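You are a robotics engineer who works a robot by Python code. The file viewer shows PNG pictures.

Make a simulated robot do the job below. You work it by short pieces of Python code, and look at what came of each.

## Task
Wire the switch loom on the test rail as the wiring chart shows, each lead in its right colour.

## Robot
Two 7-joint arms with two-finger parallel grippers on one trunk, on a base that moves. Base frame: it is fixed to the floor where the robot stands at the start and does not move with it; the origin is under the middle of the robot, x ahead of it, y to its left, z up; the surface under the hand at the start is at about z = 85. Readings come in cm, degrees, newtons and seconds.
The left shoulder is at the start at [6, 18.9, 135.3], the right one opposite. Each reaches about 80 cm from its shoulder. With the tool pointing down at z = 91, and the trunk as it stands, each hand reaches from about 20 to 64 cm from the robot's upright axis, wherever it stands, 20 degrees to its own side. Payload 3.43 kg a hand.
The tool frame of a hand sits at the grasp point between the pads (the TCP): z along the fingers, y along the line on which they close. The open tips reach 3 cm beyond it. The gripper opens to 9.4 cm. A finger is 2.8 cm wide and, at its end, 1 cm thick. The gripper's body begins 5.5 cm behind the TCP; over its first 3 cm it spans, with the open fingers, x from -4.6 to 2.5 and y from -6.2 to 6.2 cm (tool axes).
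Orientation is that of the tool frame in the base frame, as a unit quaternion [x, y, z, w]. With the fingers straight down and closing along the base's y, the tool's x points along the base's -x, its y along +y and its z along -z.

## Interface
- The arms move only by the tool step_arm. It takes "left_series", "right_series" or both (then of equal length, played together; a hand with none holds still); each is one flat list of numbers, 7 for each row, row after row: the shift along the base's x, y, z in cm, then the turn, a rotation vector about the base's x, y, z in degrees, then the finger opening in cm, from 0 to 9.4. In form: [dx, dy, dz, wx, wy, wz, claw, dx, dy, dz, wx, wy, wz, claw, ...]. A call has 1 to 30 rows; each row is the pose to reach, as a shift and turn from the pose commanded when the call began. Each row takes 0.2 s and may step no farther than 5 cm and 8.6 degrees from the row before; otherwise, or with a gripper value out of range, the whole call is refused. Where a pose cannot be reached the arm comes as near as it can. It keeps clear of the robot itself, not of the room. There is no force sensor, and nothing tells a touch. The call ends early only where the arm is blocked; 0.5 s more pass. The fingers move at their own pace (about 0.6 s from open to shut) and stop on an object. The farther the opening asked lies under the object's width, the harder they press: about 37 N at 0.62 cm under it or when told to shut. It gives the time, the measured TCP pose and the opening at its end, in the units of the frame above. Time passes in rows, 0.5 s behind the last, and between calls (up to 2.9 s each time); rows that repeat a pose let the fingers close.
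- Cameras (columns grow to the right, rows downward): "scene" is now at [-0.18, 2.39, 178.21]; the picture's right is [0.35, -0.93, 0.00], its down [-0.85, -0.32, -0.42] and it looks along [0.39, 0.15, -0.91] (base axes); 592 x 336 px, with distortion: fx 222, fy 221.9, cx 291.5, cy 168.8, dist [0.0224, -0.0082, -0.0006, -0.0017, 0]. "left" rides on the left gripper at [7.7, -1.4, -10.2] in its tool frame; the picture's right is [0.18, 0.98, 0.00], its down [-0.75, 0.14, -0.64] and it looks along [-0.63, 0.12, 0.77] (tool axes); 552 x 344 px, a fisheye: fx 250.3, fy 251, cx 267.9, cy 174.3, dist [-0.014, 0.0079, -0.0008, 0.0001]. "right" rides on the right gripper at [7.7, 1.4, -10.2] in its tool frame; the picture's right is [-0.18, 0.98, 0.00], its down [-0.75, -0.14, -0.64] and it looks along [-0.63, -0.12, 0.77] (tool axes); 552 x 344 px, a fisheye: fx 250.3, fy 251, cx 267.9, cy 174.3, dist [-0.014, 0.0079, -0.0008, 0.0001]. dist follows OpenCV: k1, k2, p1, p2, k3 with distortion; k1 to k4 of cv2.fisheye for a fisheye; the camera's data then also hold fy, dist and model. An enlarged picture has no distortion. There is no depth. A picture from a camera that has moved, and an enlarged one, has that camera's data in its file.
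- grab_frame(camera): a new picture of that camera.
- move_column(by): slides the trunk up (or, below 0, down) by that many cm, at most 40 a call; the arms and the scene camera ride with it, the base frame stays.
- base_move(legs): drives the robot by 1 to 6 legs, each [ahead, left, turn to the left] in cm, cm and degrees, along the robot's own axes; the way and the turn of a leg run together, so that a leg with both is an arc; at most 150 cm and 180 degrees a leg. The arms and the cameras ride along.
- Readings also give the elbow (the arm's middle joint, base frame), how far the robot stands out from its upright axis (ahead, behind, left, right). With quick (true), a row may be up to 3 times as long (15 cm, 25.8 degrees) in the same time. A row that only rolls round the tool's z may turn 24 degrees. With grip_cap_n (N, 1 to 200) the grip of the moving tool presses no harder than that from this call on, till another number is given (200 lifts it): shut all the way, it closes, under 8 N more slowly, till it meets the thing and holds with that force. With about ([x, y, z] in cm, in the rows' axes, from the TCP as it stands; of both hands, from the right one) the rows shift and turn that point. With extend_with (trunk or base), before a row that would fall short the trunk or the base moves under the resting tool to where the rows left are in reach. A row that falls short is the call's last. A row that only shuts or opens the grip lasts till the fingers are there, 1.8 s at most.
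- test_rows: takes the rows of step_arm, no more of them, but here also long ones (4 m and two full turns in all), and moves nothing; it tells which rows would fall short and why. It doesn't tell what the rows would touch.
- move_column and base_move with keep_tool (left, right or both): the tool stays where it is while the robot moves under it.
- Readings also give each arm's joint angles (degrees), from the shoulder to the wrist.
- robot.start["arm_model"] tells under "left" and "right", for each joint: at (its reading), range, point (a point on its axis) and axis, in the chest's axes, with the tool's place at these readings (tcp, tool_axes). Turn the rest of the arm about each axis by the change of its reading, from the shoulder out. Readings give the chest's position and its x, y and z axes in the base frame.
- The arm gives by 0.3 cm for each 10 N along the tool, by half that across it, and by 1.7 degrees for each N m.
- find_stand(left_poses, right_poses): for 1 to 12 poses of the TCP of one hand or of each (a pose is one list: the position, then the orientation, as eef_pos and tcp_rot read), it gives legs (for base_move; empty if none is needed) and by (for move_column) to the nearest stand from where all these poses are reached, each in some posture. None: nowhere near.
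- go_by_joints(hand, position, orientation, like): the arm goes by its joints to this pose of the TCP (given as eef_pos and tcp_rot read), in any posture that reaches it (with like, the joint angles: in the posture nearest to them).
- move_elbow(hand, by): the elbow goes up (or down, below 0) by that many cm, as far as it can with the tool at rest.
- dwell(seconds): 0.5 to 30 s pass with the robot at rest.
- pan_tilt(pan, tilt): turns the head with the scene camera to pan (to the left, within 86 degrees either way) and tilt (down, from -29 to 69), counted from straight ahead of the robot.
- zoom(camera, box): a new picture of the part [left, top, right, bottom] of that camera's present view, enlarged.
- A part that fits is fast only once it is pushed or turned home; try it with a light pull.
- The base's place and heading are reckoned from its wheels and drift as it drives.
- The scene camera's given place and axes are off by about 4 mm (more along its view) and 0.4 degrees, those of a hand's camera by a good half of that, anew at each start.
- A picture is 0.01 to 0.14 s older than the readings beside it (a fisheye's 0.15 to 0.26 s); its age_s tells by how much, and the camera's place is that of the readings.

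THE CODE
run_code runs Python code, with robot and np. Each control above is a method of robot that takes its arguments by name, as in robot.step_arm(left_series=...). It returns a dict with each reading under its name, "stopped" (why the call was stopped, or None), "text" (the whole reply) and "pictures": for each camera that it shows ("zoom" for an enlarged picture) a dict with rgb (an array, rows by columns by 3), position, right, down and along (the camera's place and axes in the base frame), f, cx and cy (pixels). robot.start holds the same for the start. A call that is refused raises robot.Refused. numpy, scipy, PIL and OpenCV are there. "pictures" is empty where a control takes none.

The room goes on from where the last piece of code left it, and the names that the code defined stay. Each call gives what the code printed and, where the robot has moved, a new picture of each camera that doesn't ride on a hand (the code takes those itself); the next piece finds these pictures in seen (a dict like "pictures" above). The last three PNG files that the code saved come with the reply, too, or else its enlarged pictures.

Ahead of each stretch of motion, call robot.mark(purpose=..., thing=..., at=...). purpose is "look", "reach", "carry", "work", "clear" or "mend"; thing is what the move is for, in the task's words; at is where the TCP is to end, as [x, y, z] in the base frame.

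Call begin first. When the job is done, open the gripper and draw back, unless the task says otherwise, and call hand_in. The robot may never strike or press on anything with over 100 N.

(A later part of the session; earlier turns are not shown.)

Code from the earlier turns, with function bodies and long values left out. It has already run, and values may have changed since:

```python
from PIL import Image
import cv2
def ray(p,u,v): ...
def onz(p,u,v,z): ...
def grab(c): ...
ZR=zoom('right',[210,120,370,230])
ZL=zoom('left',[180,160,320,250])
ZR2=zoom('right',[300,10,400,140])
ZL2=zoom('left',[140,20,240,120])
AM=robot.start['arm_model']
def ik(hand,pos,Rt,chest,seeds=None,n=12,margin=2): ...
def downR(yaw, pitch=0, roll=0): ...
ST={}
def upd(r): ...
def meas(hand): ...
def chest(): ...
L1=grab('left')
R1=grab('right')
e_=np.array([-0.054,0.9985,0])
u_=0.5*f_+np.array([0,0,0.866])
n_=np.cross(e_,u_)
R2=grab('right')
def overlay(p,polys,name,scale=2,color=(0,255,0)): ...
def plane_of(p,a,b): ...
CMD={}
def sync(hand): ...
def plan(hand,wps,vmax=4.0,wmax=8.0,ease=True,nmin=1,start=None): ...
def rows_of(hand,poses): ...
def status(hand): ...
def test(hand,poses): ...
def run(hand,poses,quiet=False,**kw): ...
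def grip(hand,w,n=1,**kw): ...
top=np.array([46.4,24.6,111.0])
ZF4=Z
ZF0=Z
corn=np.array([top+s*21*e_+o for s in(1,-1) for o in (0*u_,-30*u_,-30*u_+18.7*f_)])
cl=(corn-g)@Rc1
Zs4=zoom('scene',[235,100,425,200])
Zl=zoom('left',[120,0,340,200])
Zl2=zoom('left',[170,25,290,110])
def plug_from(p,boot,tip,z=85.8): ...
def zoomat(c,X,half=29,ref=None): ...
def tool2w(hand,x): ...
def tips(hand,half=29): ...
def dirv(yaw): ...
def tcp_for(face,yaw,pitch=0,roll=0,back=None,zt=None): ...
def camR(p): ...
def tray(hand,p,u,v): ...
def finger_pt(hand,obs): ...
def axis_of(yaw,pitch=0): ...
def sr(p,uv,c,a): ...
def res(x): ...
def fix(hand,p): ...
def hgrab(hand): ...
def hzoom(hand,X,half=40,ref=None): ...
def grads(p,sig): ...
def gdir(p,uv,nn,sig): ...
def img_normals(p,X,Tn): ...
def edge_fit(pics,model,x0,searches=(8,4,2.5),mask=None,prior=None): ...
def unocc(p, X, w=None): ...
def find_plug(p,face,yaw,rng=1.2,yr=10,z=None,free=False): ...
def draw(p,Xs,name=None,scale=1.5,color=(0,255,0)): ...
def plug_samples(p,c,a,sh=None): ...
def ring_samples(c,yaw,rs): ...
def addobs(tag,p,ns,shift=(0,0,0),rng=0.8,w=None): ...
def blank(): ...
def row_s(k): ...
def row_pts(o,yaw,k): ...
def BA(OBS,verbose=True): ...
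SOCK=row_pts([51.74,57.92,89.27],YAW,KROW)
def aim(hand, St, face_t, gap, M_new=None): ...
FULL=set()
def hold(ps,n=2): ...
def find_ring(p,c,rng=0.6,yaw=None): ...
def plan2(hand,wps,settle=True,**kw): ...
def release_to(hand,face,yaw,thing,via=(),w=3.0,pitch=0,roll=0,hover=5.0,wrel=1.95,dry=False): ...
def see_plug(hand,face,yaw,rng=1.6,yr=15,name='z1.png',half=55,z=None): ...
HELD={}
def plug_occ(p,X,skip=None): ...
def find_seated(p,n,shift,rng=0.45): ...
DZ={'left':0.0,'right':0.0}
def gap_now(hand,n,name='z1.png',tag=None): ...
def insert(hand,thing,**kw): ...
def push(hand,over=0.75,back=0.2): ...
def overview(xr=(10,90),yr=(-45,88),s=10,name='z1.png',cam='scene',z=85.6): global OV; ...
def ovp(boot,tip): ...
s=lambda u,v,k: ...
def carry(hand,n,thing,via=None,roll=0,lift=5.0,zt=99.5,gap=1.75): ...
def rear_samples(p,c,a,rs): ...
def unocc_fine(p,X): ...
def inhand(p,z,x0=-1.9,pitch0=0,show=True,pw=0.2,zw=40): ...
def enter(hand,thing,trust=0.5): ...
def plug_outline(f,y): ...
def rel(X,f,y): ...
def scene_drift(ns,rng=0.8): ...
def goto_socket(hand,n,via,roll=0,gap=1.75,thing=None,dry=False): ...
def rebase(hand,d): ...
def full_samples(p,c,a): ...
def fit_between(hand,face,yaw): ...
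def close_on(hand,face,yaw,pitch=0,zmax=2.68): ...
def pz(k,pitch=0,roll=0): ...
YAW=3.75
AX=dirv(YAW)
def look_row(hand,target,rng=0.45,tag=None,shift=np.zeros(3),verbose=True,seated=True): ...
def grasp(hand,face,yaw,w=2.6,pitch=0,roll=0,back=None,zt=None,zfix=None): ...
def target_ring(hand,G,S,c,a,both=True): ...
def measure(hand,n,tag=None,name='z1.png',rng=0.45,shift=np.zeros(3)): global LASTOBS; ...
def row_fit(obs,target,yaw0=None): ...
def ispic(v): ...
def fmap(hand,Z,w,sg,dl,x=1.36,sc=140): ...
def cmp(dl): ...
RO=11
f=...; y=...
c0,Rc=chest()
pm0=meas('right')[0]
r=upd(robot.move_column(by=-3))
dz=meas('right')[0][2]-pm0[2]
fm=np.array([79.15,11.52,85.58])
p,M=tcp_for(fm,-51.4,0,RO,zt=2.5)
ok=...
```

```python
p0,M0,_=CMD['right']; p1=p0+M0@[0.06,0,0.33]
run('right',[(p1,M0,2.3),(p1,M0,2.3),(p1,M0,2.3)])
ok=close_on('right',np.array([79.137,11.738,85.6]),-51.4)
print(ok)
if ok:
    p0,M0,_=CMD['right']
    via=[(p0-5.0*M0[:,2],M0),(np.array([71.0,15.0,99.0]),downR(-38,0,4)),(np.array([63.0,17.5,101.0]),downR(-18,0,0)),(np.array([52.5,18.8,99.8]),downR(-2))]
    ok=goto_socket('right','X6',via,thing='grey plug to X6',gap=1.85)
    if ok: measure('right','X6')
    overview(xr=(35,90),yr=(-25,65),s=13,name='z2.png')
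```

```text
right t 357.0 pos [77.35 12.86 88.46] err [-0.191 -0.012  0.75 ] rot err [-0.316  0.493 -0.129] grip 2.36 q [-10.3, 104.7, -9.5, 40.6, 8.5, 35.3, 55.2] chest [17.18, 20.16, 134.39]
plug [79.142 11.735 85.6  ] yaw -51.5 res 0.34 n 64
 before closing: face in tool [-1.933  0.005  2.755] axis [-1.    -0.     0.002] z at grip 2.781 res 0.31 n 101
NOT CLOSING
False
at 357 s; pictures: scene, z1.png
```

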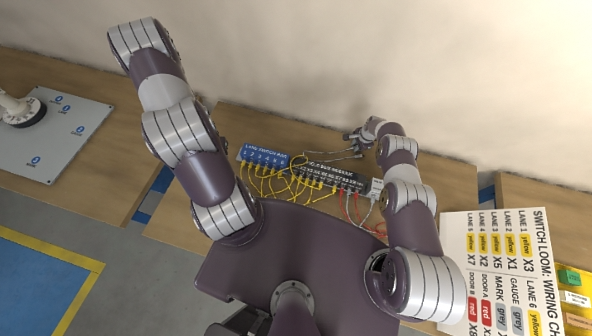

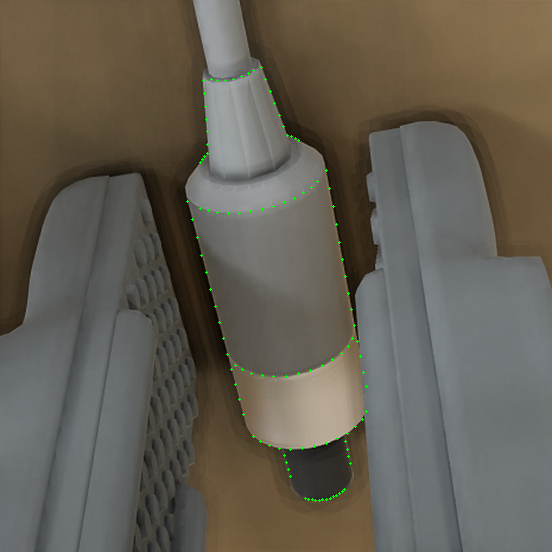

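```python
p0,M0,_=CMD['right']; p1=p0+M0@[0.0,0,-0.35]
run('right',[(p1,M0,1.8)],quiet=True)
grip('right',0.0,grip_cap_n=40)
G=hgrab('right'); B1=hzoom('right',G['T']+G['Rt']@[-0.9,0,2.5],46,G)
for zw in (40,3): c,a,X=inhand(B1,2.64,-1.98,0,zw=zw)
Image.fromarray(draw(B1,[X],scale=1)).save('z1.png')
```

```text
right t 358.4 pos [77.29 12.87 88.39] err [-0.199  0.04   0.336] rot err [-0.371  0.115  0.051] grip 1.36 q [-10.3, 103.2, -8.7, 42.9, 9.0, 33.4, 54.6] chest [17.38, 20.29, 134.35]
 in hand: face x -1.938 y -0.009 z 2.640 yaw 0.17 pitch -1.43 tip [-3.137  0.001  2.718] res 0.31 n 58
 in hand: face x -1.935 y -0.008 z 2.636 yaw 0.17 pitch -1.48 tip [-3.134  0.001  2.717] res 0.31 n 59
at 358 s; pictures: scene, z1.png
```

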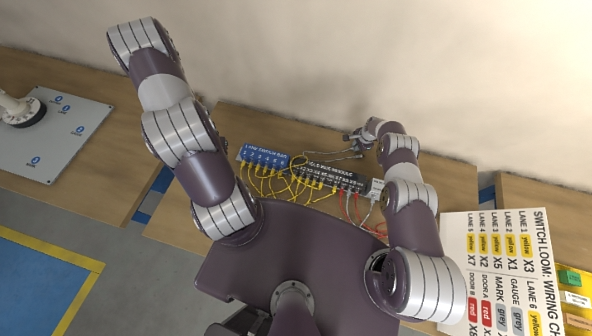

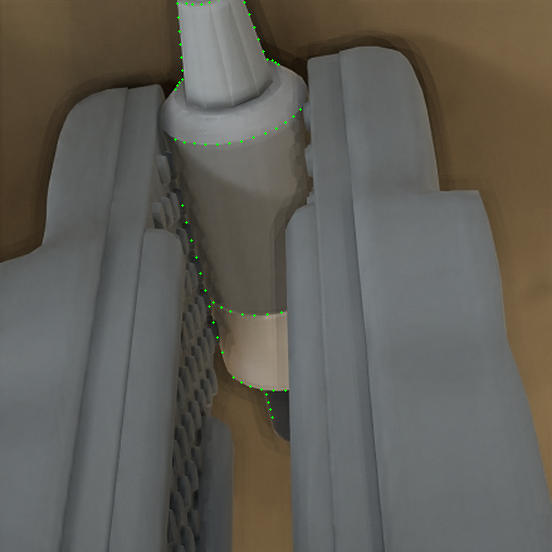

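```python
HELD['right']=dict(z=2.69,pitch=0,x=-1.94)
p0,M0,_=CMD['right']
via=[(p0-5.0*M0[:,2],M0),(np.array([71.0,15.0,99.0]),downR(-38,0,4)),(np.array([63.0,17.5,101.0]),downR(-18,0,0)),(np.array([52.5,18.8,99.8]),downR(-2))]
ok=goto_socket('right','X6',via,thing='grey plug to X6',gap=1.85)
if ok: measure('right','X6')
overview(xr=(35,90),yr=(-25,65),s=13,name='z2.png')
```

```text
every row is in reach
right t 361.9 pos [50.68 19.71 92.03] err [-0.059  0.129  0.07 ] rot err [-0.114 -0.004 -0.199] grip 1.36 q [-33.8, 65.5, 16.4, 100.7, 0.9, -2.7, 29.3] chest [17.35, 20.26, 134.37]
 row ['X3', 'X9', 'X2', 'X10', 'X1', 'GAUGE', 'MARK'] res [0.8 1.6 0.6 2.6 1.2 1.1 0.1] S [54.618 19.85  89.413  3.616 -0.101]
 socket in tool [-3.879 -0.063  2.64 ] axis [-1.     0.001 -0.   ]
 in hand: face x -1.950 y -0.001 z 2.663 yaw -0.35 pitch -1.38 tip [-3.149 -0.02   2.739] res 0.36 n 65
 target ring moves it by [0.013 0.032 0.01 ] res 0.48 n 33
 pin to hole: along 0.729, across [ 0.    -0.013 -0.133]
at 362 s; pictures: scene, z1.png, z2.png
```

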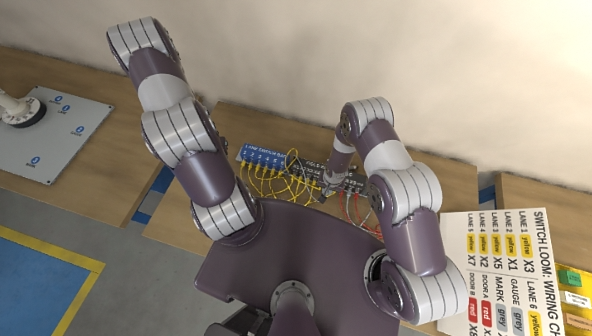

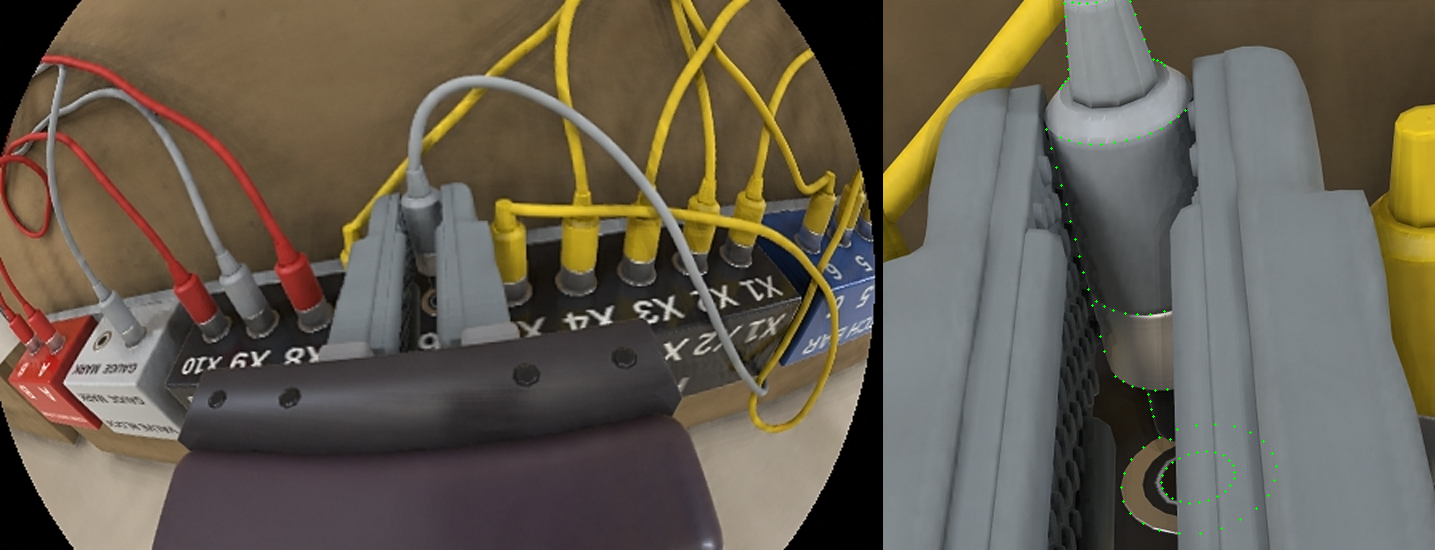

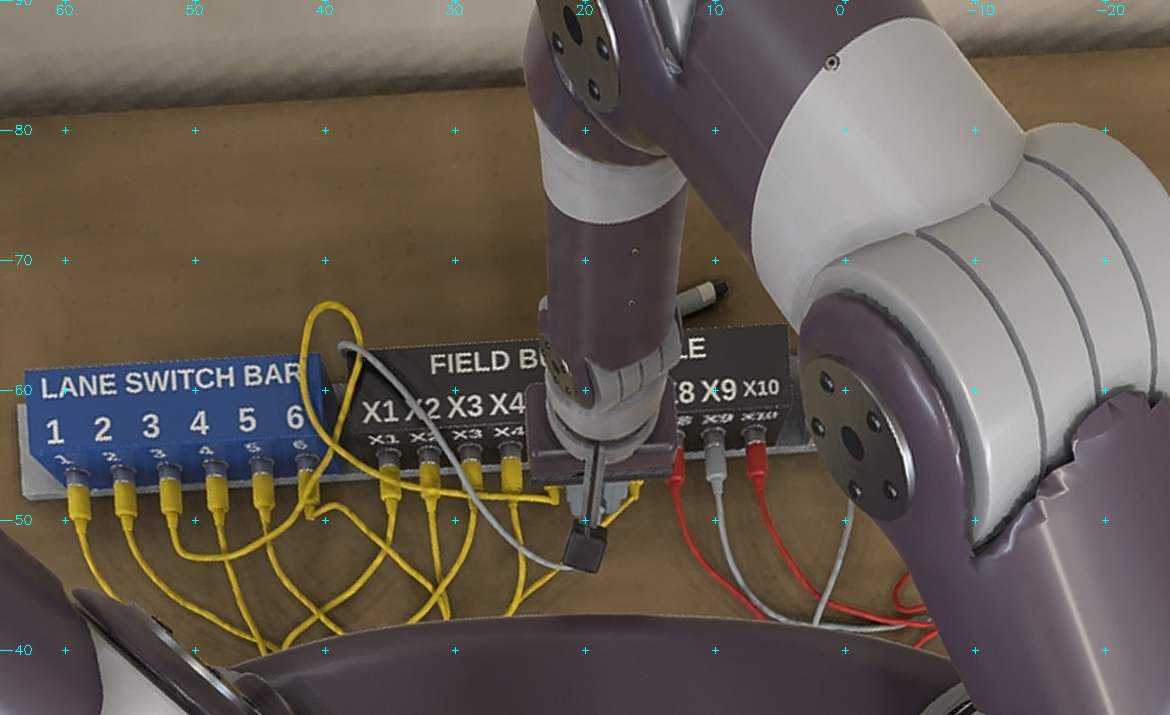

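```python
Hd=HELD['right']; Hd['c']=np.array([Hd['c'][0],0.0,2.712]); Hd['a']=np.array([-1,0,0.012]); Hd['a']/=np.linalg.norm(Hd['a']); DZ['right']=0.02
g_=enter('right','grey plug into X6')
if g_<1.0: push('right',over=0.8)
```

```text
lateral [ 0.002 -0.036  0.116] turn [0. 0. 0.]
 gap 0.960 across [-0.     0.014  0.047] socket in tool [-2.924  0.012  2.758]
right t 364.6 pos [52.63 19.69 92.02] err [ 0.163  0.031 -0.056] rot err [ 0.122 -0.225 -0.428] grip 1.36 q [-32.3, 66.3, 15.1, 98.3, -0.9, 0.1, 29.7] chest [17.51, 20.18, 134.32]
 gap -0.021 across [-0.     0.022  0.023] socket in tool [-1.943  0.022  2.735]
 SEATED X6
at 365 s; pictures: scene, z1.png
```

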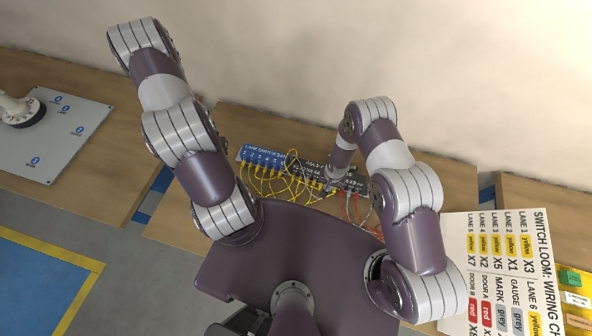

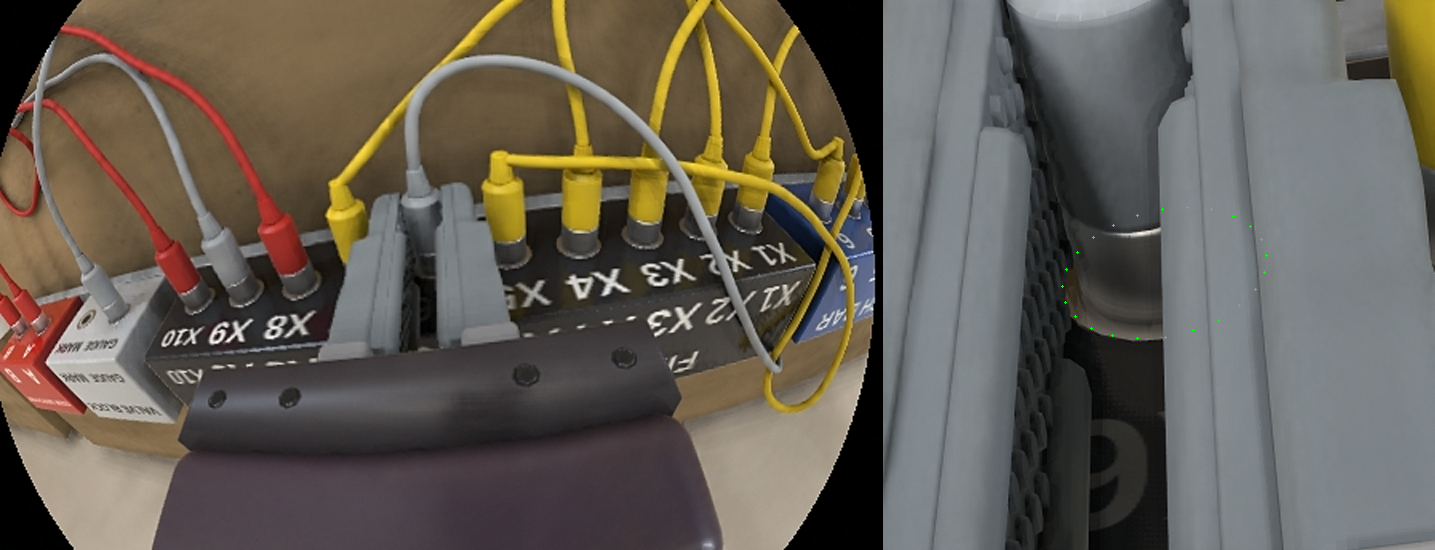

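```python
S0=grab('scene'); f=np.array([67.7,10.1,85.6]); y=-68
Z=zoomat('scene',f,20,S0); f,y=find_plug(Z,f,y,0.8,10); Image.fromarray(Z['rgb']).save('z2.png')
via=[([55.0,19.0,99.8],downR(-12)),([63.0,14.5,99.8],downR(-48))]
ok=release_to('right',f,y,'last grey plug, for MARK',via=via,w=2.8,hover=5.5)
if ok: f,y=see_plug('right',f,y)
```

```text
plug [67.418 10.181 85.6  ] yaw -67.1 res 0.24 n 66
every row is in reach
right t 368.3 pos [66.48 11.95 93.48] err [-0.159 -0.073 -0.09 ] rot err [0.063 0.095 0.086] grip 2.77 q [-14.1, 73.7, 6.6, 78.5, 0.4, 21.2, 80.6] chest [17.44, 20.21, 134.37]
plug [67.71  10.504 85.6  ] yaw -66.8 res 0.26 n 75
 level [ 67.698  10.53   85.645 -66.847] 0.28 73
 free [ 67.699  10.529  85.642 -66.829   0.036] 0.27 73
 by command frame [67.766 10.29  85.607]
at 368 s; pictures: scene, z2.png, z1.png
```

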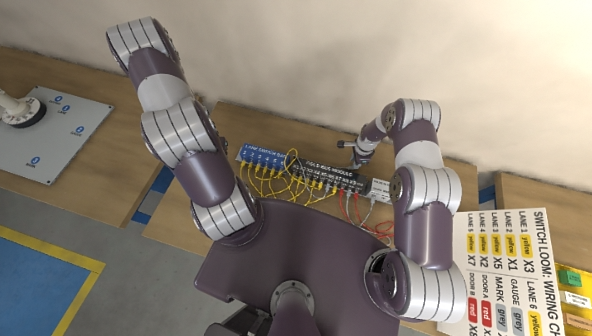

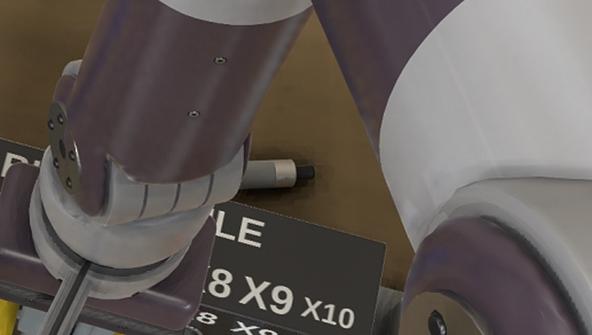

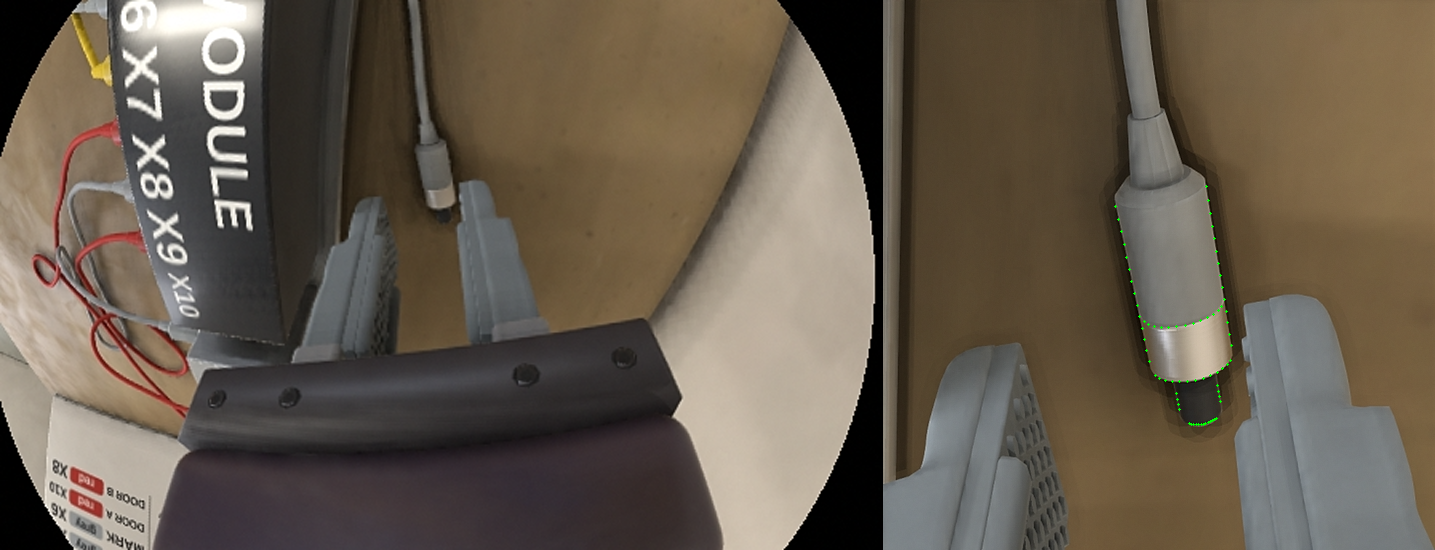

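```python
G=hgrab('right')
hs=[]
for uv in [(112,50),(131,200),(164,318)]:
    o,d=ray(G,*s(*uv,1.6)); t=((SOCK['X8']+0.1*AX-o)@AX)/(d@AX); print('front top',(o+t*d).round(2)); hs.append((o+t*d)[2])
for uv in [(263,50),(270,250),(281,343)]: print('rear top',onz(G,*s(*uv,1.6),np.mean(hs)).round(2))
for uv in [(357,30),(343,200)]: print('plate',onz(G,*s(*uv,1.6),85.3).round(2))
p,M=tcp_for(f,y)
for x_,y_ in [(2.5,-4.7),(-4.6,-4.7),(2.5,-6.2)]: print((p+M@[x_,y_,-5.5]).round(2))
```

```text
front top [54.73 18.23 92.52]
front top [55.1  12.59 92.84]
front top [55.49  6.64 93.17]
rear top [60.64 18.25 92.84]
rear top [61.04 11.33 92.84]
rear top [61.28  6.25 92.84]
plate [62.05 18.3  85.3 ]
plate [62.57  9.42 85.3 ]
[61.67 12.58 93.58]
[64.47  6.05 93.58]
[60.3  11.99 93.58]
at 368 s; pictures: none, as the robot has not moved
```

```python
ok=grasp('right',f,y,w=2.5)
print(ok)
if ok:
    p0,M0,_=CMD['right']; Hd=HELD['right']; M=downR(YAW); S=SOCK['MARK']; gap=1.85
    tgt=S-(gap-Hd['x'])*AX-Hd['z']*M[:,2]; ab=tgt-4.0*M[:,2]-0.7*AX
    via=[(p0+[0.2,0,6.0],M0),(np.array([65.0,11.0,100.5]),downR(-58)),(np.array([57.5,4.0,101.0]),downR(-28)),(np.array([52.3,-3.0,99.0]),downR(-4))]
    ps=plan2('right',via+[(ab,M),(tgt,M)],vmax=2.8,wmax=7)
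    ps=ps+[ps[-1]]
    if 'every row' in test('right',ps):
        robot.mark(purpose='carry',thing='grey plug of the X6 lead to MARK',at=[float(v) for v in tgt+gap*AX])
        if run('right',ps): measure('right','MARK')
        overview(xr=(35,90),yr=(-25,65),s=13,name='z2.png')
```

```text
plug [67.58  10.399 85.6  ] yaw -66.7 res 0.32 n 74
 before closing: face in tool [-1.918 -0.106  2.421] axis [-1.     0.002  0.001] z at grip 2.448 res 0.26 n 110
right t 370.4 pos [66.77 12.28 88.02] err [-0.209  0.151 -0.054] rot err [-0.033  0.159  0.007] grip 1.38 q [-14.2, 84.2, 5.7, 68.4, -0.1, 21.6, 81.1] chest [17.48, 20.22, 134.37]
True
every row is in reach
right t 374.5 pos [52.07 -3.37 91.69] err [-0.209 -0.02  -0.028] rot err [-0.007  0.229 -0.199] grip 1.38 q [9.1, 63.8, 21.0, 105.2, -0.4, -9.9, -12.4] chest [17.31, 20.07, 134.46]
 row ['A', 'X10', 'B', 'X9', 'X8'] res [0.2 0.6 0.2 0.3 0.7] S [55.956 -3.096 89.454  3.717  0.007]
 socket in tool [-4.042 -0.12   2.36 ] axis [-1.     0.003 -0.002]
 in hand: face x -1.945 y 0.011 z 2.329 yaw -0.53 pitch -0.75 tip [-3.145 -0.018  2.37 ] res 0.54 n 72
 target ring moves it by [0.017 0.032 0.014] res 0.30 n 39
 pin to hole: along 0.901, across [-0.    -0.073 -0.047]
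at 375 s; pictures: scene, z1.png, z2.png
```

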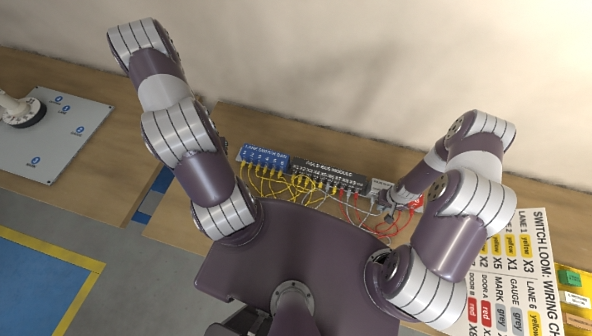

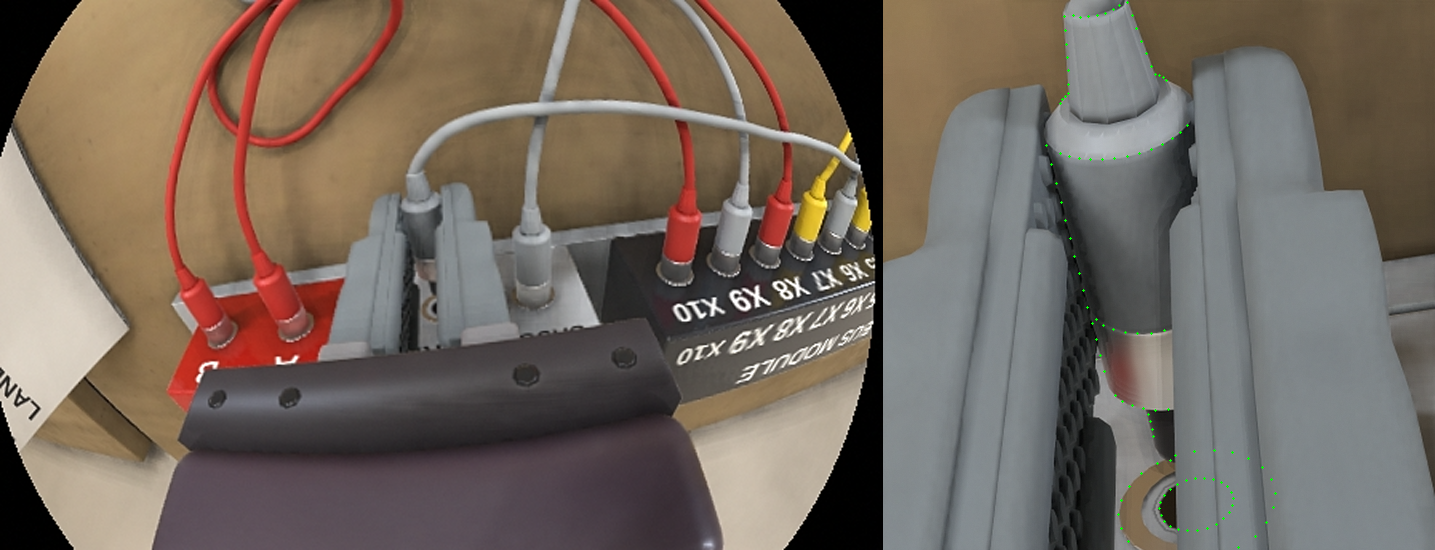

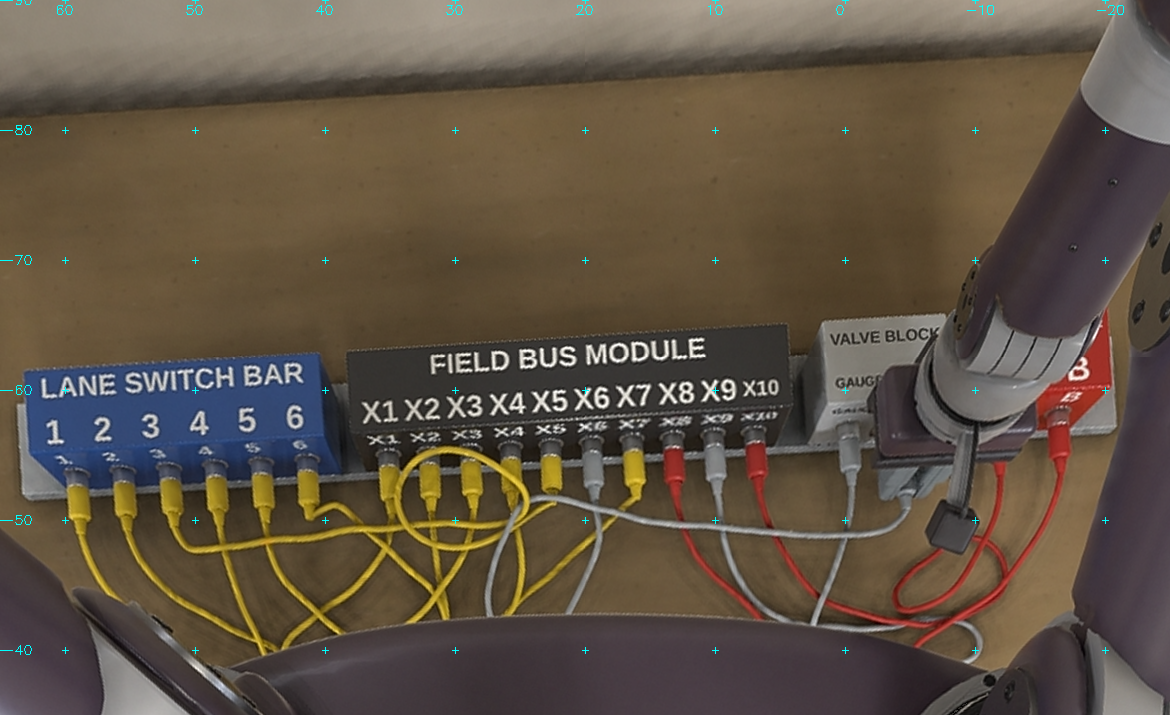

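```python
DZ['right']=0.005
g_=enter('right','grey plug into MARK')
if g_<1.0: push('right',over=0.8)
print(len(FULL))
```

```text
lateral [ 0.006 -0.084  0.004] turn [ 0.    -0.874  0.   ]
 gap 0.906 across [ 0.001 -0.034  0.075] socket in tool [-2.865 -0.04   2.465]
right t 377.4 pos [54.07 -3.19 91.67] err [-0.075  0.119 -0.054] rot err [-0.035  0.184  0.034] grip 1.38 q [8.5, 64.3, 19.8, 102.6, -1.6, -7.4, -10.8] chest [17.4, 20.16, 134.45]
 gap 0.029 across [ 0.001 -0.019  0.08 ] socket in tool [-1.988 -0.026  2.46 ]
 SEATED MARK
20
at 377 s; pictures: scene, z1.png
```

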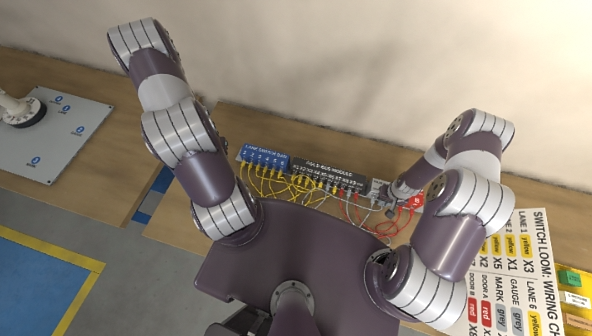

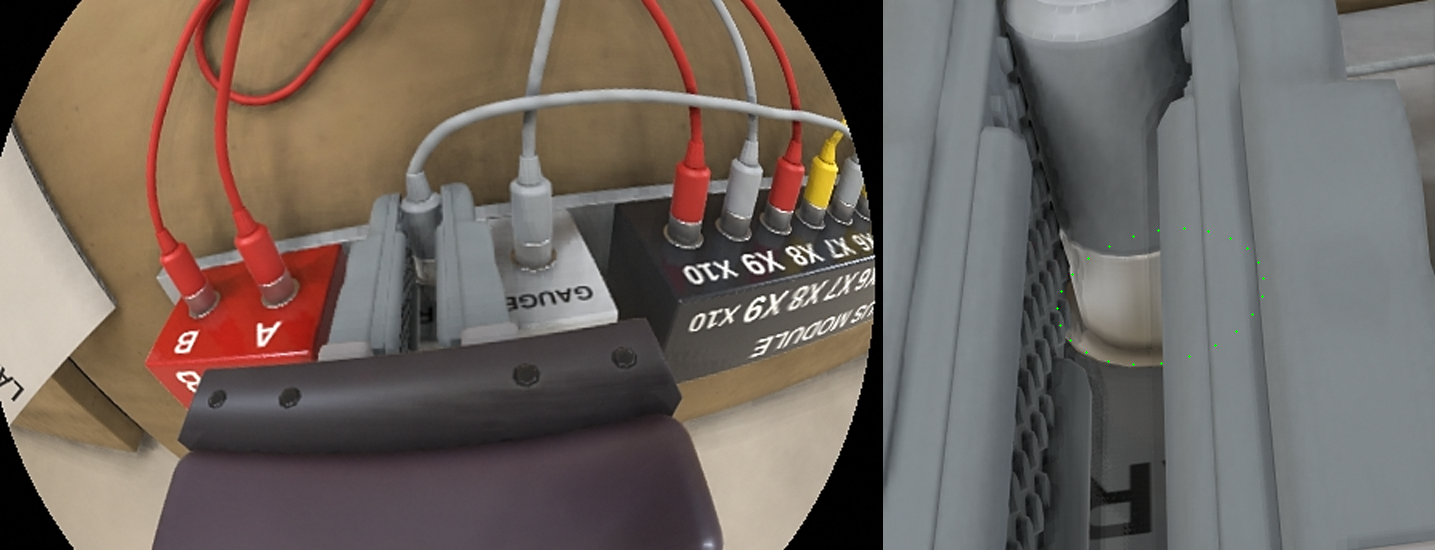

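```python
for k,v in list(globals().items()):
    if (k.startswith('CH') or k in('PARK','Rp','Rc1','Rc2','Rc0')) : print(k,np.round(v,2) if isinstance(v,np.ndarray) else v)
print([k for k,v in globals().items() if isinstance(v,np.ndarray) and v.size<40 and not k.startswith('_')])
print({k:ST[k] for k in ST if 'joint' not in k})
print(robot.start.keys())
ims=[robot.start['pictures']['scene']['rgb']]
Image.fromarray(cv2.resize(ims[0],(1184,672),interpolation=cv2.INTER_CUBIC)).save('z1.png')
Image.fromarray(np.hstack([ZR['rgb'],ZL['rgb']])).save('z2.png')
Image.fromarray(np.hstack([ZR2['rgb'],ZL2['rgb']])).save('z3.png')
```

```text
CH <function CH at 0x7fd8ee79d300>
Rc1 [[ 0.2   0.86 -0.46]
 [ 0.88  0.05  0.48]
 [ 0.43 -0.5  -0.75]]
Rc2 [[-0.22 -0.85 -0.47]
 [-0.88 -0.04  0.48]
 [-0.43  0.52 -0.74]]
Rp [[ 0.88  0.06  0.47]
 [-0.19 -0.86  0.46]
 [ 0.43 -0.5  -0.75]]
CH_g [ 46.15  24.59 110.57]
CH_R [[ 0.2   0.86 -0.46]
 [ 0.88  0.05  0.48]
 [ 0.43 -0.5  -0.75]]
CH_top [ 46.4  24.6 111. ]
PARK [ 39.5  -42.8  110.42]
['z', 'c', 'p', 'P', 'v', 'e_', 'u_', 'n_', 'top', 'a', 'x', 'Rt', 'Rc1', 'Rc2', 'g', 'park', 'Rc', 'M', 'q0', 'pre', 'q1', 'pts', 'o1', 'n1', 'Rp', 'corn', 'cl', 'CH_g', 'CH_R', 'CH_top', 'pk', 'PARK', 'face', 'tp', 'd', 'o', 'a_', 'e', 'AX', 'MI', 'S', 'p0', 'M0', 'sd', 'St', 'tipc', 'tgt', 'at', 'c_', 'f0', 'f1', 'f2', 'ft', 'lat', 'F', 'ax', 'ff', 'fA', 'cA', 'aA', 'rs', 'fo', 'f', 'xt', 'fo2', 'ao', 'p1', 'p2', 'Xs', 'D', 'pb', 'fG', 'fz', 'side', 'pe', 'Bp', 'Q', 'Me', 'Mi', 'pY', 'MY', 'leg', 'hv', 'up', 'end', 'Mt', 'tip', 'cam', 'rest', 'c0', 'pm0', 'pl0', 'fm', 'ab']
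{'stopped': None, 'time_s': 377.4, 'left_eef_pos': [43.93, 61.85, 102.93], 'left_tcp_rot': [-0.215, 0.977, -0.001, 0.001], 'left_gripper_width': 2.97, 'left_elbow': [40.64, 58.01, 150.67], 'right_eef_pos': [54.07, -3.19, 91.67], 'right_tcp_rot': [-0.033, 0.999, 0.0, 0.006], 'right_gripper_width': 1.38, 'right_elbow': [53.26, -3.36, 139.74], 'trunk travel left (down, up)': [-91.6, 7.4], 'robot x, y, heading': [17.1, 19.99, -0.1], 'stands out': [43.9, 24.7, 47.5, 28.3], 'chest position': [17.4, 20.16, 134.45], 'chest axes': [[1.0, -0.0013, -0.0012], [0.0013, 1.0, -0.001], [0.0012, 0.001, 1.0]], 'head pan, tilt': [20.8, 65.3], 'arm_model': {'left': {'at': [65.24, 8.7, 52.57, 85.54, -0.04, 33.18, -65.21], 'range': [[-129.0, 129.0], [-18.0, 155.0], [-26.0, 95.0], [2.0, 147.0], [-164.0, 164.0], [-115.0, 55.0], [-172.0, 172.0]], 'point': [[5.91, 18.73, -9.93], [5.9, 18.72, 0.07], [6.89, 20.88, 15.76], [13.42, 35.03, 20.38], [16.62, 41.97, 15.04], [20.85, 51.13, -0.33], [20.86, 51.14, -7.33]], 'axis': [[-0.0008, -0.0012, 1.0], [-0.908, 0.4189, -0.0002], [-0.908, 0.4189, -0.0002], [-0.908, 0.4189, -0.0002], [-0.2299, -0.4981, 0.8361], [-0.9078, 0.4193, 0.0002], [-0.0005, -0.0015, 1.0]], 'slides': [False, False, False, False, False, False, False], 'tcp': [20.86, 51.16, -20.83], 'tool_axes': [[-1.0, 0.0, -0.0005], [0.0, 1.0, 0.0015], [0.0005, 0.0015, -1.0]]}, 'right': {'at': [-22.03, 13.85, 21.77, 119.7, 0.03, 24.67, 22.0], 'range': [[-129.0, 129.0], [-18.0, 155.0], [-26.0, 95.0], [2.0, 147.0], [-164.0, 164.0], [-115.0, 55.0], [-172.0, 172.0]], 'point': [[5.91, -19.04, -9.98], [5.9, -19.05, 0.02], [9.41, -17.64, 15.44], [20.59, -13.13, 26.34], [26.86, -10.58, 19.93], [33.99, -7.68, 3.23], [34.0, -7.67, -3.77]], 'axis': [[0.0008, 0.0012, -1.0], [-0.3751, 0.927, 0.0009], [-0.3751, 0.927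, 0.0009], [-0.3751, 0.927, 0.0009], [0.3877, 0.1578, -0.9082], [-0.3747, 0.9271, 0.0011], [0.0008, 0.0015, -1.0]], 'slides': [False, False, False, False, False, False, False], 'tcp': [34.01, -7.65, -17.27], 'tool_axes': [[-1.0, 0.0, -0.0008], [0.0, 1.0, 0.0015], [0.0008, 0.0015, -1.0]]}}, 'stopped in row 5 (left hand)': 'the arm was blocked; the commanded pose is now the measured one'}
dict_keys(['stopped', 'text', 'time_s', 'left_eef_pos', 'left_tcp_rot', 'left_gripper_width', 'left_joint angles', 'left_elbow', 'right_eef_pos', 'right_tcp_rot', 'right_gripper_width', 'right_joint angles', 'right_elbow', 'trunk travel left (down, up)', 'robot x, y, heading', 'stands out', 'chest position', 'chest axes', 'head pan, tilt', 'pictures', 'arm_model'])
at 377 s; pictures: z1.png, z2.png, z3.png
```

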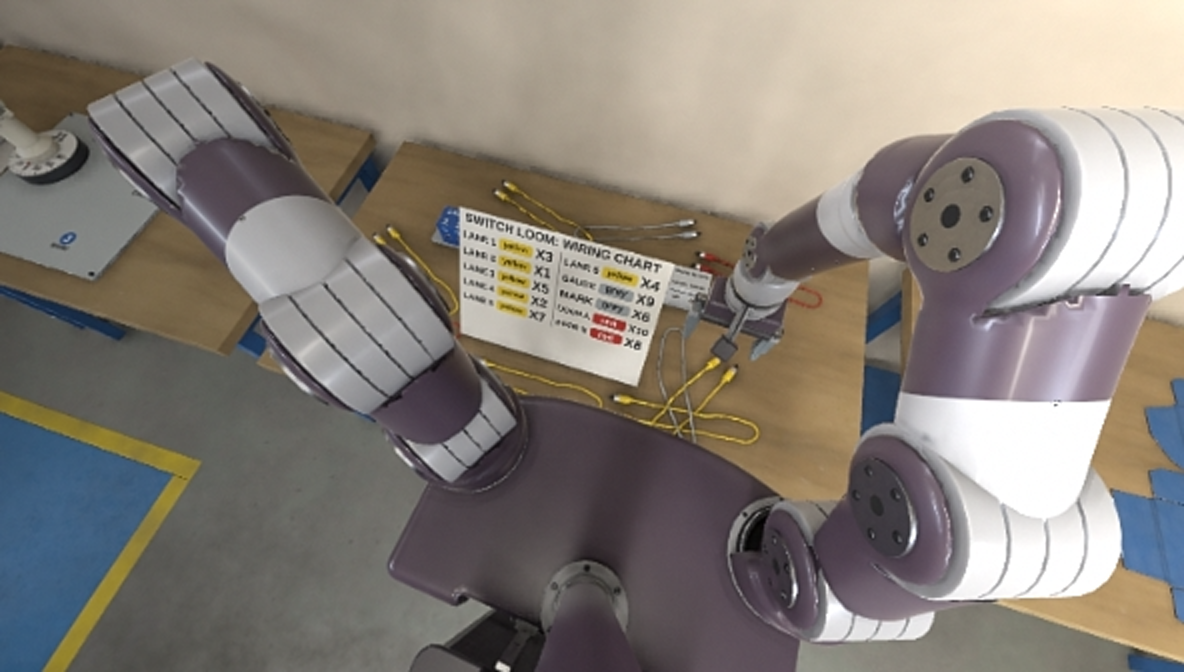

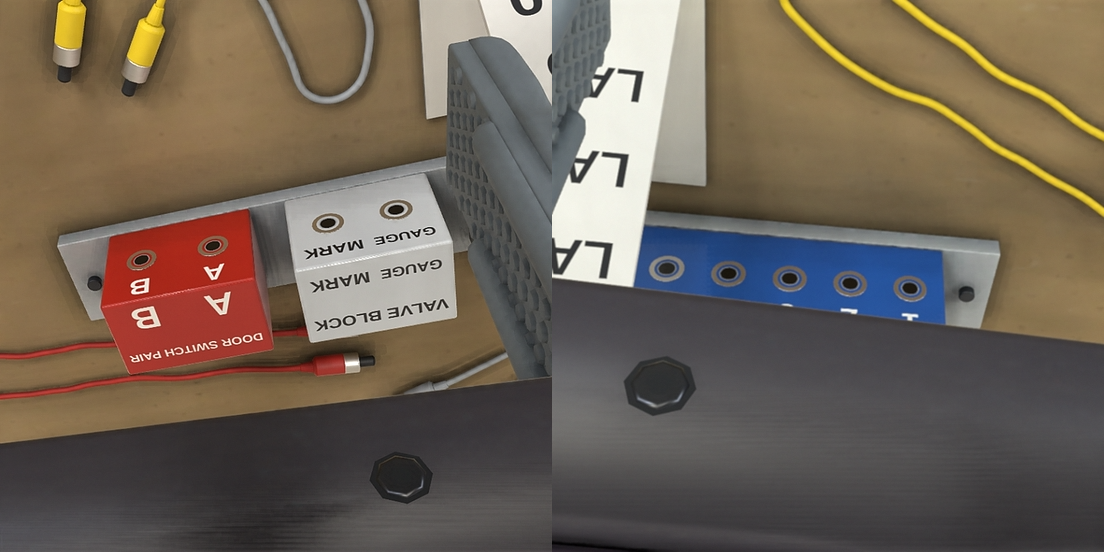

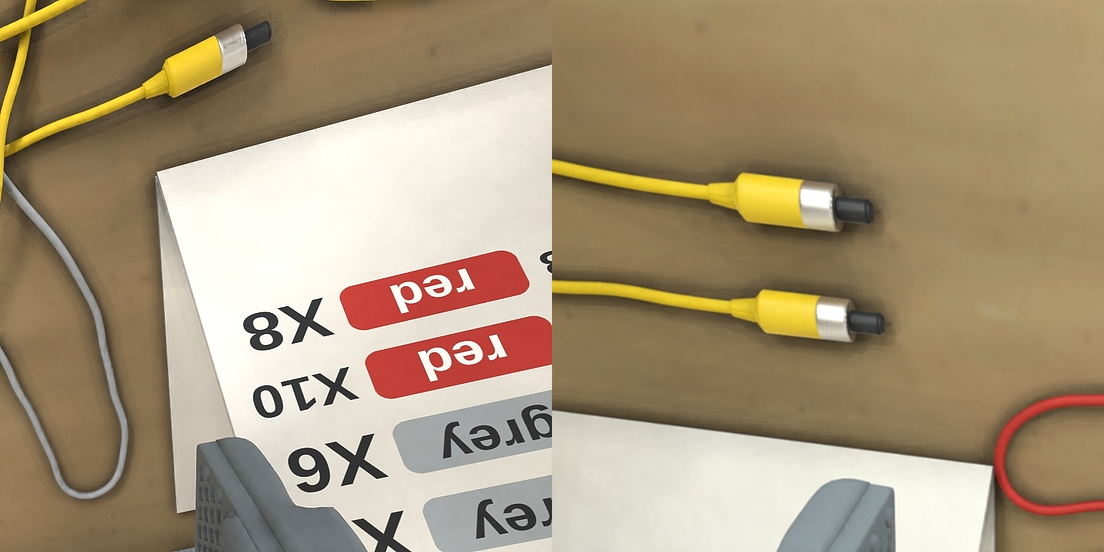

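```python
def tile(ps,h=400):
    return np.hstack([cv2.resize(p['rgb'],(int(p['rgb'].shape[1]*h/p['rgb'].shape[0]),h),interpolation=cv2.INTER_CUBIC) for p in ps])
Image.fromarray(tile([R1,R2],460)).save('z1.png')
Image.fromarray(tile([L1,Zl,Zl2],420)).save('z2.png')
Image.fromarray(tile([ZF4,ZF0,Zs4],400)).save('z3.png')
print(corn,cl,e_,u_,n_,top)
```

```text
[[ 45.266  45.569 111.   ]
 [ 30.288  44.758  85.02 ]
 [ 48.96   45.768  85.02 ]
 [ 47.534   3.631 111.   ]
 [ 32.556   2.821  85.02 ]
 [ 51.228   3.831  85.02 ]] [[ 18.435  -0.     10.066]
 [  3.436   0.     36.045]
 [  8.111  16.193  27.949]
 [-17.935  -0.    -10.932]
 [-32.934   0.     15.047]
 [-28.259  16.193   6.95 ]] [-0.054  0.999  0.   ] [0.499 0.027 0.866] [ 0.865  0.047 -0.5  ] [ 46.4  24.6 111. ]
at 377 s; pictures: z1.png, z2.png, z3.png
```

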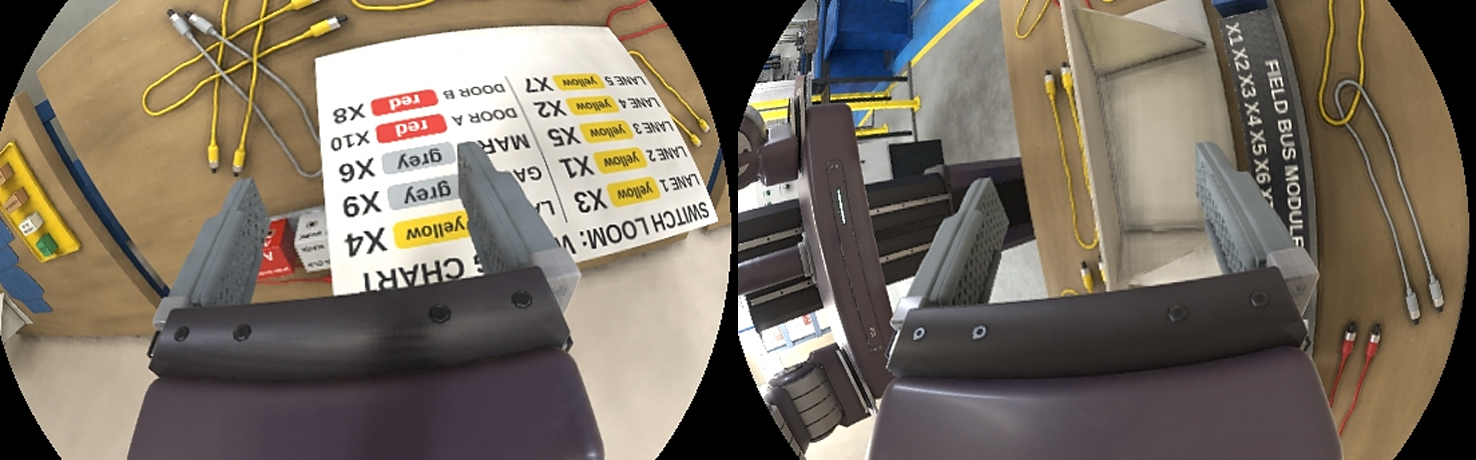

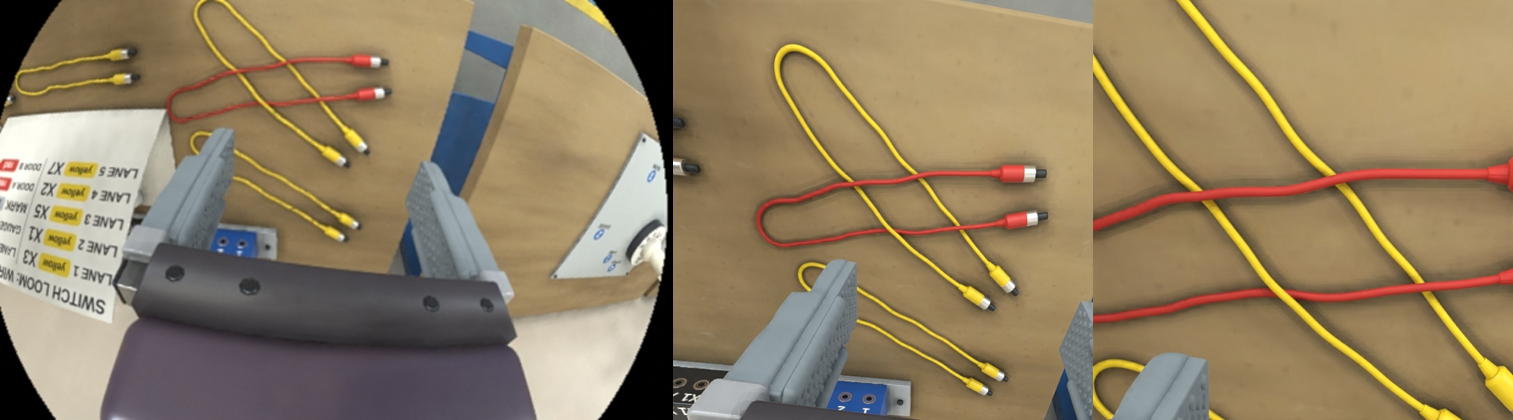

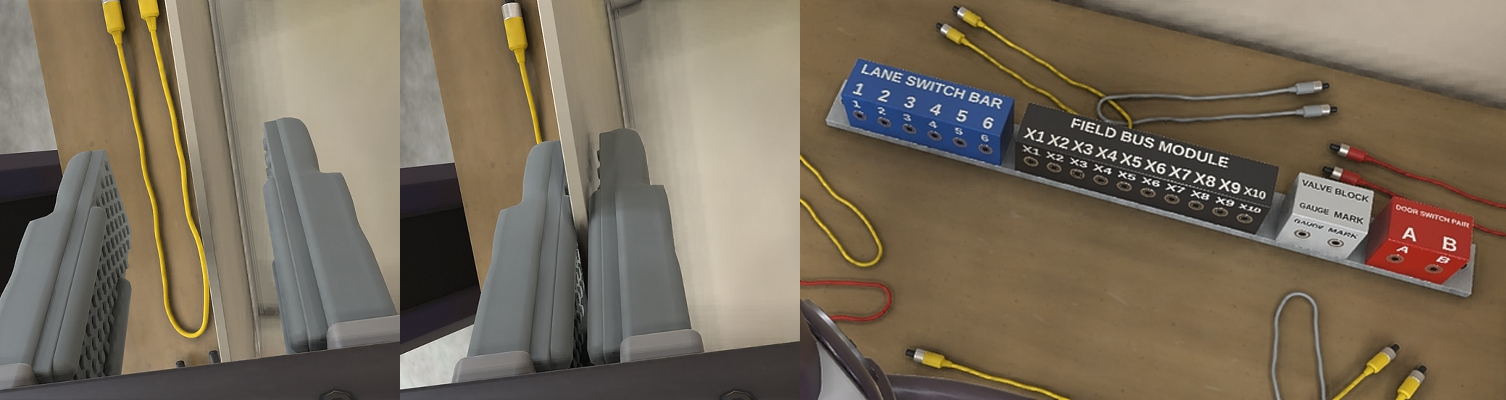

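```python
def chframe(psi):
    d=dirv(psi); e=np.array([-d[1],d[0],0]); u=0.5*d+[0,0,0.866]; n=0.866*d+[0,0,-0.5]
    return e,u,n
def chtool(psi,phi,sg=1):
    e,u,n=chframe(psi); z=-u*np.cos(np.radians(phi))+e*np.sin(np.radians(phi)); y=sg*n
    Mx=np.c_[np.cross(y,z),y,z]; U,_,Vt=np.linalg.svd(Mx); return U@Vt
print(chtool(3.1,33).round(2))
PATH=[((39.7,-43,110.5),-86.3),((40,-42,122),-86),((44,-30,123),-66),((47,-14,123),-43),((46,3,122.5),-20),((43.5,18,121),-2),((43.3,24.5,119),3.1),((43.3,24.5,111.3),3.1)]
rg=np.array(AM['right']['range']); c0,Rc=chest()
res=[]
for dzc in (0,5):
  for phi in (-30,-15,0,15,33,45):
    for sg in (1,-1):
        ch=(c0+[0,0,dzc],Rc); M=chtool(PATH[0][1],phi,sg)
        sols=ik('right',np.array(PATH[0][0],float),M,ch,n=6)
        seen_=[]
        for q in sols:
            key=(q[5]>0,q[4]>0)
            if key in seen_: continue
            seen_.append(key); qs=[q]
            for i in range(1,len(PATH)):
                for t in (0.5,1):
                    P_=np.array(PATH[i-1][0])*(1-t)+np.array(PATH[i][0])*t; ps_=PATH[i-1][1]*(1-t)+PATH[i][1]*t
                    s_=ik('right',P_,chtool(ps_,phi,sg),ch,seeds=[qs[-1]],n=0)
                    if not s_: break
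                    qs.append(s_[0])
                else: continue
                break
            qs=np.array(qs); mg=np.minimum(qs-rg[:,0],rg[:,1]-qs).min(0)
            print(dzc,phi,sg,len(qs),'/15 start',qs[0].round(0),'end',qs[-1].round(0),'margin',mg.round(0),'jump',np.abs(np.diff(qs,axis=0)).max().round(0) if len(qs)>1 else None)
```

```text
[[ 0.23  0.86 -0.45]
 [ 0.85  0.05  0.52]
 [ 0.47 -0.5  -0.73]]
0 15 1 3 /15 start [  78.   71.    6.   47. -161.  -84.  -84.] end [  77.   57.    4.   55. -161.  -92.  -81.] margin [51. 75. 30. 45.  3. 23. 88.] jump 8.0
0 15 -1 3 /15 start [  78.   69.   11.   43. -161.  -85.   96.] end [  77.   55.   10.   51. -161.  -92.   99.] margin [51. 73. 36. 41.  3. 23. 73.] jump 8.0
0 33 1 15 /15 start [  84.   68.   10.   53. -145.  -80.  -94.] end [ -24.   27.   39.  103. -118.  -48. -118.] margin [45. 25. 35. 28. 13. 29. 54.] jump 17.0
0 33 -1 15 /15 start [  84.   66.   14.   49. -145.  -81.   86.] end [ -24.   23.   45.   99. -119.  -49.   64.] margin [45. 22. 39. 31. 13. 28. 81.] jump 17.0
0 45 1 15 /15 start [  87.   67.   13.   55. -135.  -80. -102.] end [ -18.   28.   44.  103. -105.  -54. -134.] margin [42. 26. 38. 26. 22. 30. 38.] jump 18.0
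0 45 -1 15 /15 start [  87.   66.   17.   52. -135.  -80.   79.] end [ -18.   24.   49.  100. -107.  -54.   48.] margin [42. 23. 42. 30. 22. 30. 88.] jump 18.0
5 15 1 3 /15 start [  78.   79.    4.   43. -161.  -82.  -85.] end [  77.   61.    5.   55. -161.  -86.  -83.] margin [51. 76. 30. 41.  3. 29. 87.] jump 10.0
5 15 -1 3 /15 start [  78.   77.    9.   39. -161.  -83.   95.] end [  77.   59.   11.   51. -161.  -87.   97.] margin [51. 77. 35. 37.  3. 28. 75.] jump 11.0
5 33 1 15 /15 start [  84.   76.    9.   48. -145.  -78.  -96.] end [ -24.   36.   41.   97. -113.  -46. -125.] margin [45. 33. 35. 30. 14. 33. 47.] jump 17.0
5 33 -1 15 /15 start [  84.   75.   13.   45. -145.  -79.   85.] end [ -24.   32.   47.   93. -115.  -46.   57.] margin [45. 29. 39. 34. 14. 32. 84.] jump 17.0
5 45 1 15 /15 start [  87.   76.   11.   50. -134.  -78. -103.] end [ -18.   37.   45.   97. -102.  -52. -140.] margin [42. 35. 37. 30. 23. 34. 32.] jump 18.0
5 45 -1 15 /15 start [  87.   75.   15.   47. -134.  -79.   78.] end [ -18.   34.   51.   93. -103.  -53.   42.] margin [42. 31. 41. 34. 23. 33. 91.] jump 18.0
at 377 s; pictures: none, as the robot has not moved
```

```python
p0,M0,_=CMD['right']; up=p0-3.0*M0[:,2]-0.15*AX; top_=np.array([53.0,-9.0,112.0]); Mtop=downR(35)
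ps1=[(p0,M0,1.95),(p0-0.8*M0[:,2],M0,1.95)]
ps2=plan2('right',[(up,M0,1.95),(np.array([53.5,-4.5,102.0]),downR(12),2.8),(top_,Mtop,4.0)],start=ps1[-1],vmax=4.2,wmax=8)
if 'every row' in test('right',ps1+ps2):
    robot.mark(purpose='clear',thing='plug in MARK',at=[float(v) for v in top_])
    run('right',ps1[:1],quiet=True); run('right',ps1[1:]+ps2)
    GR=hgrab('right'); GL=hgrab('left')
    Image.fromarray(np.hstack([cv2.resize(g['rgb'],(828,516),interpolation=cv2.INTER_CUBIC) for g in (GL,GR)])).save('z1.png')
    overview(xr=(38,68),yr=(-25,65),s=17,name='z2.png',z=89.3)
```

```text
every row is in reach
right t 381.1 pos [ 52.88  -8.84 112.  ] err [-0.12  0.16  0.  ] rot err [-0.178  0.184  0.022] grip 3.98 q [18.8, 31.8, 8.2, 125.6, -0.3, 14.5, -53.7] chest [17.41, 20.05, 134.34]
at 381 s; pictures: scene, z1.png, z2.png
```

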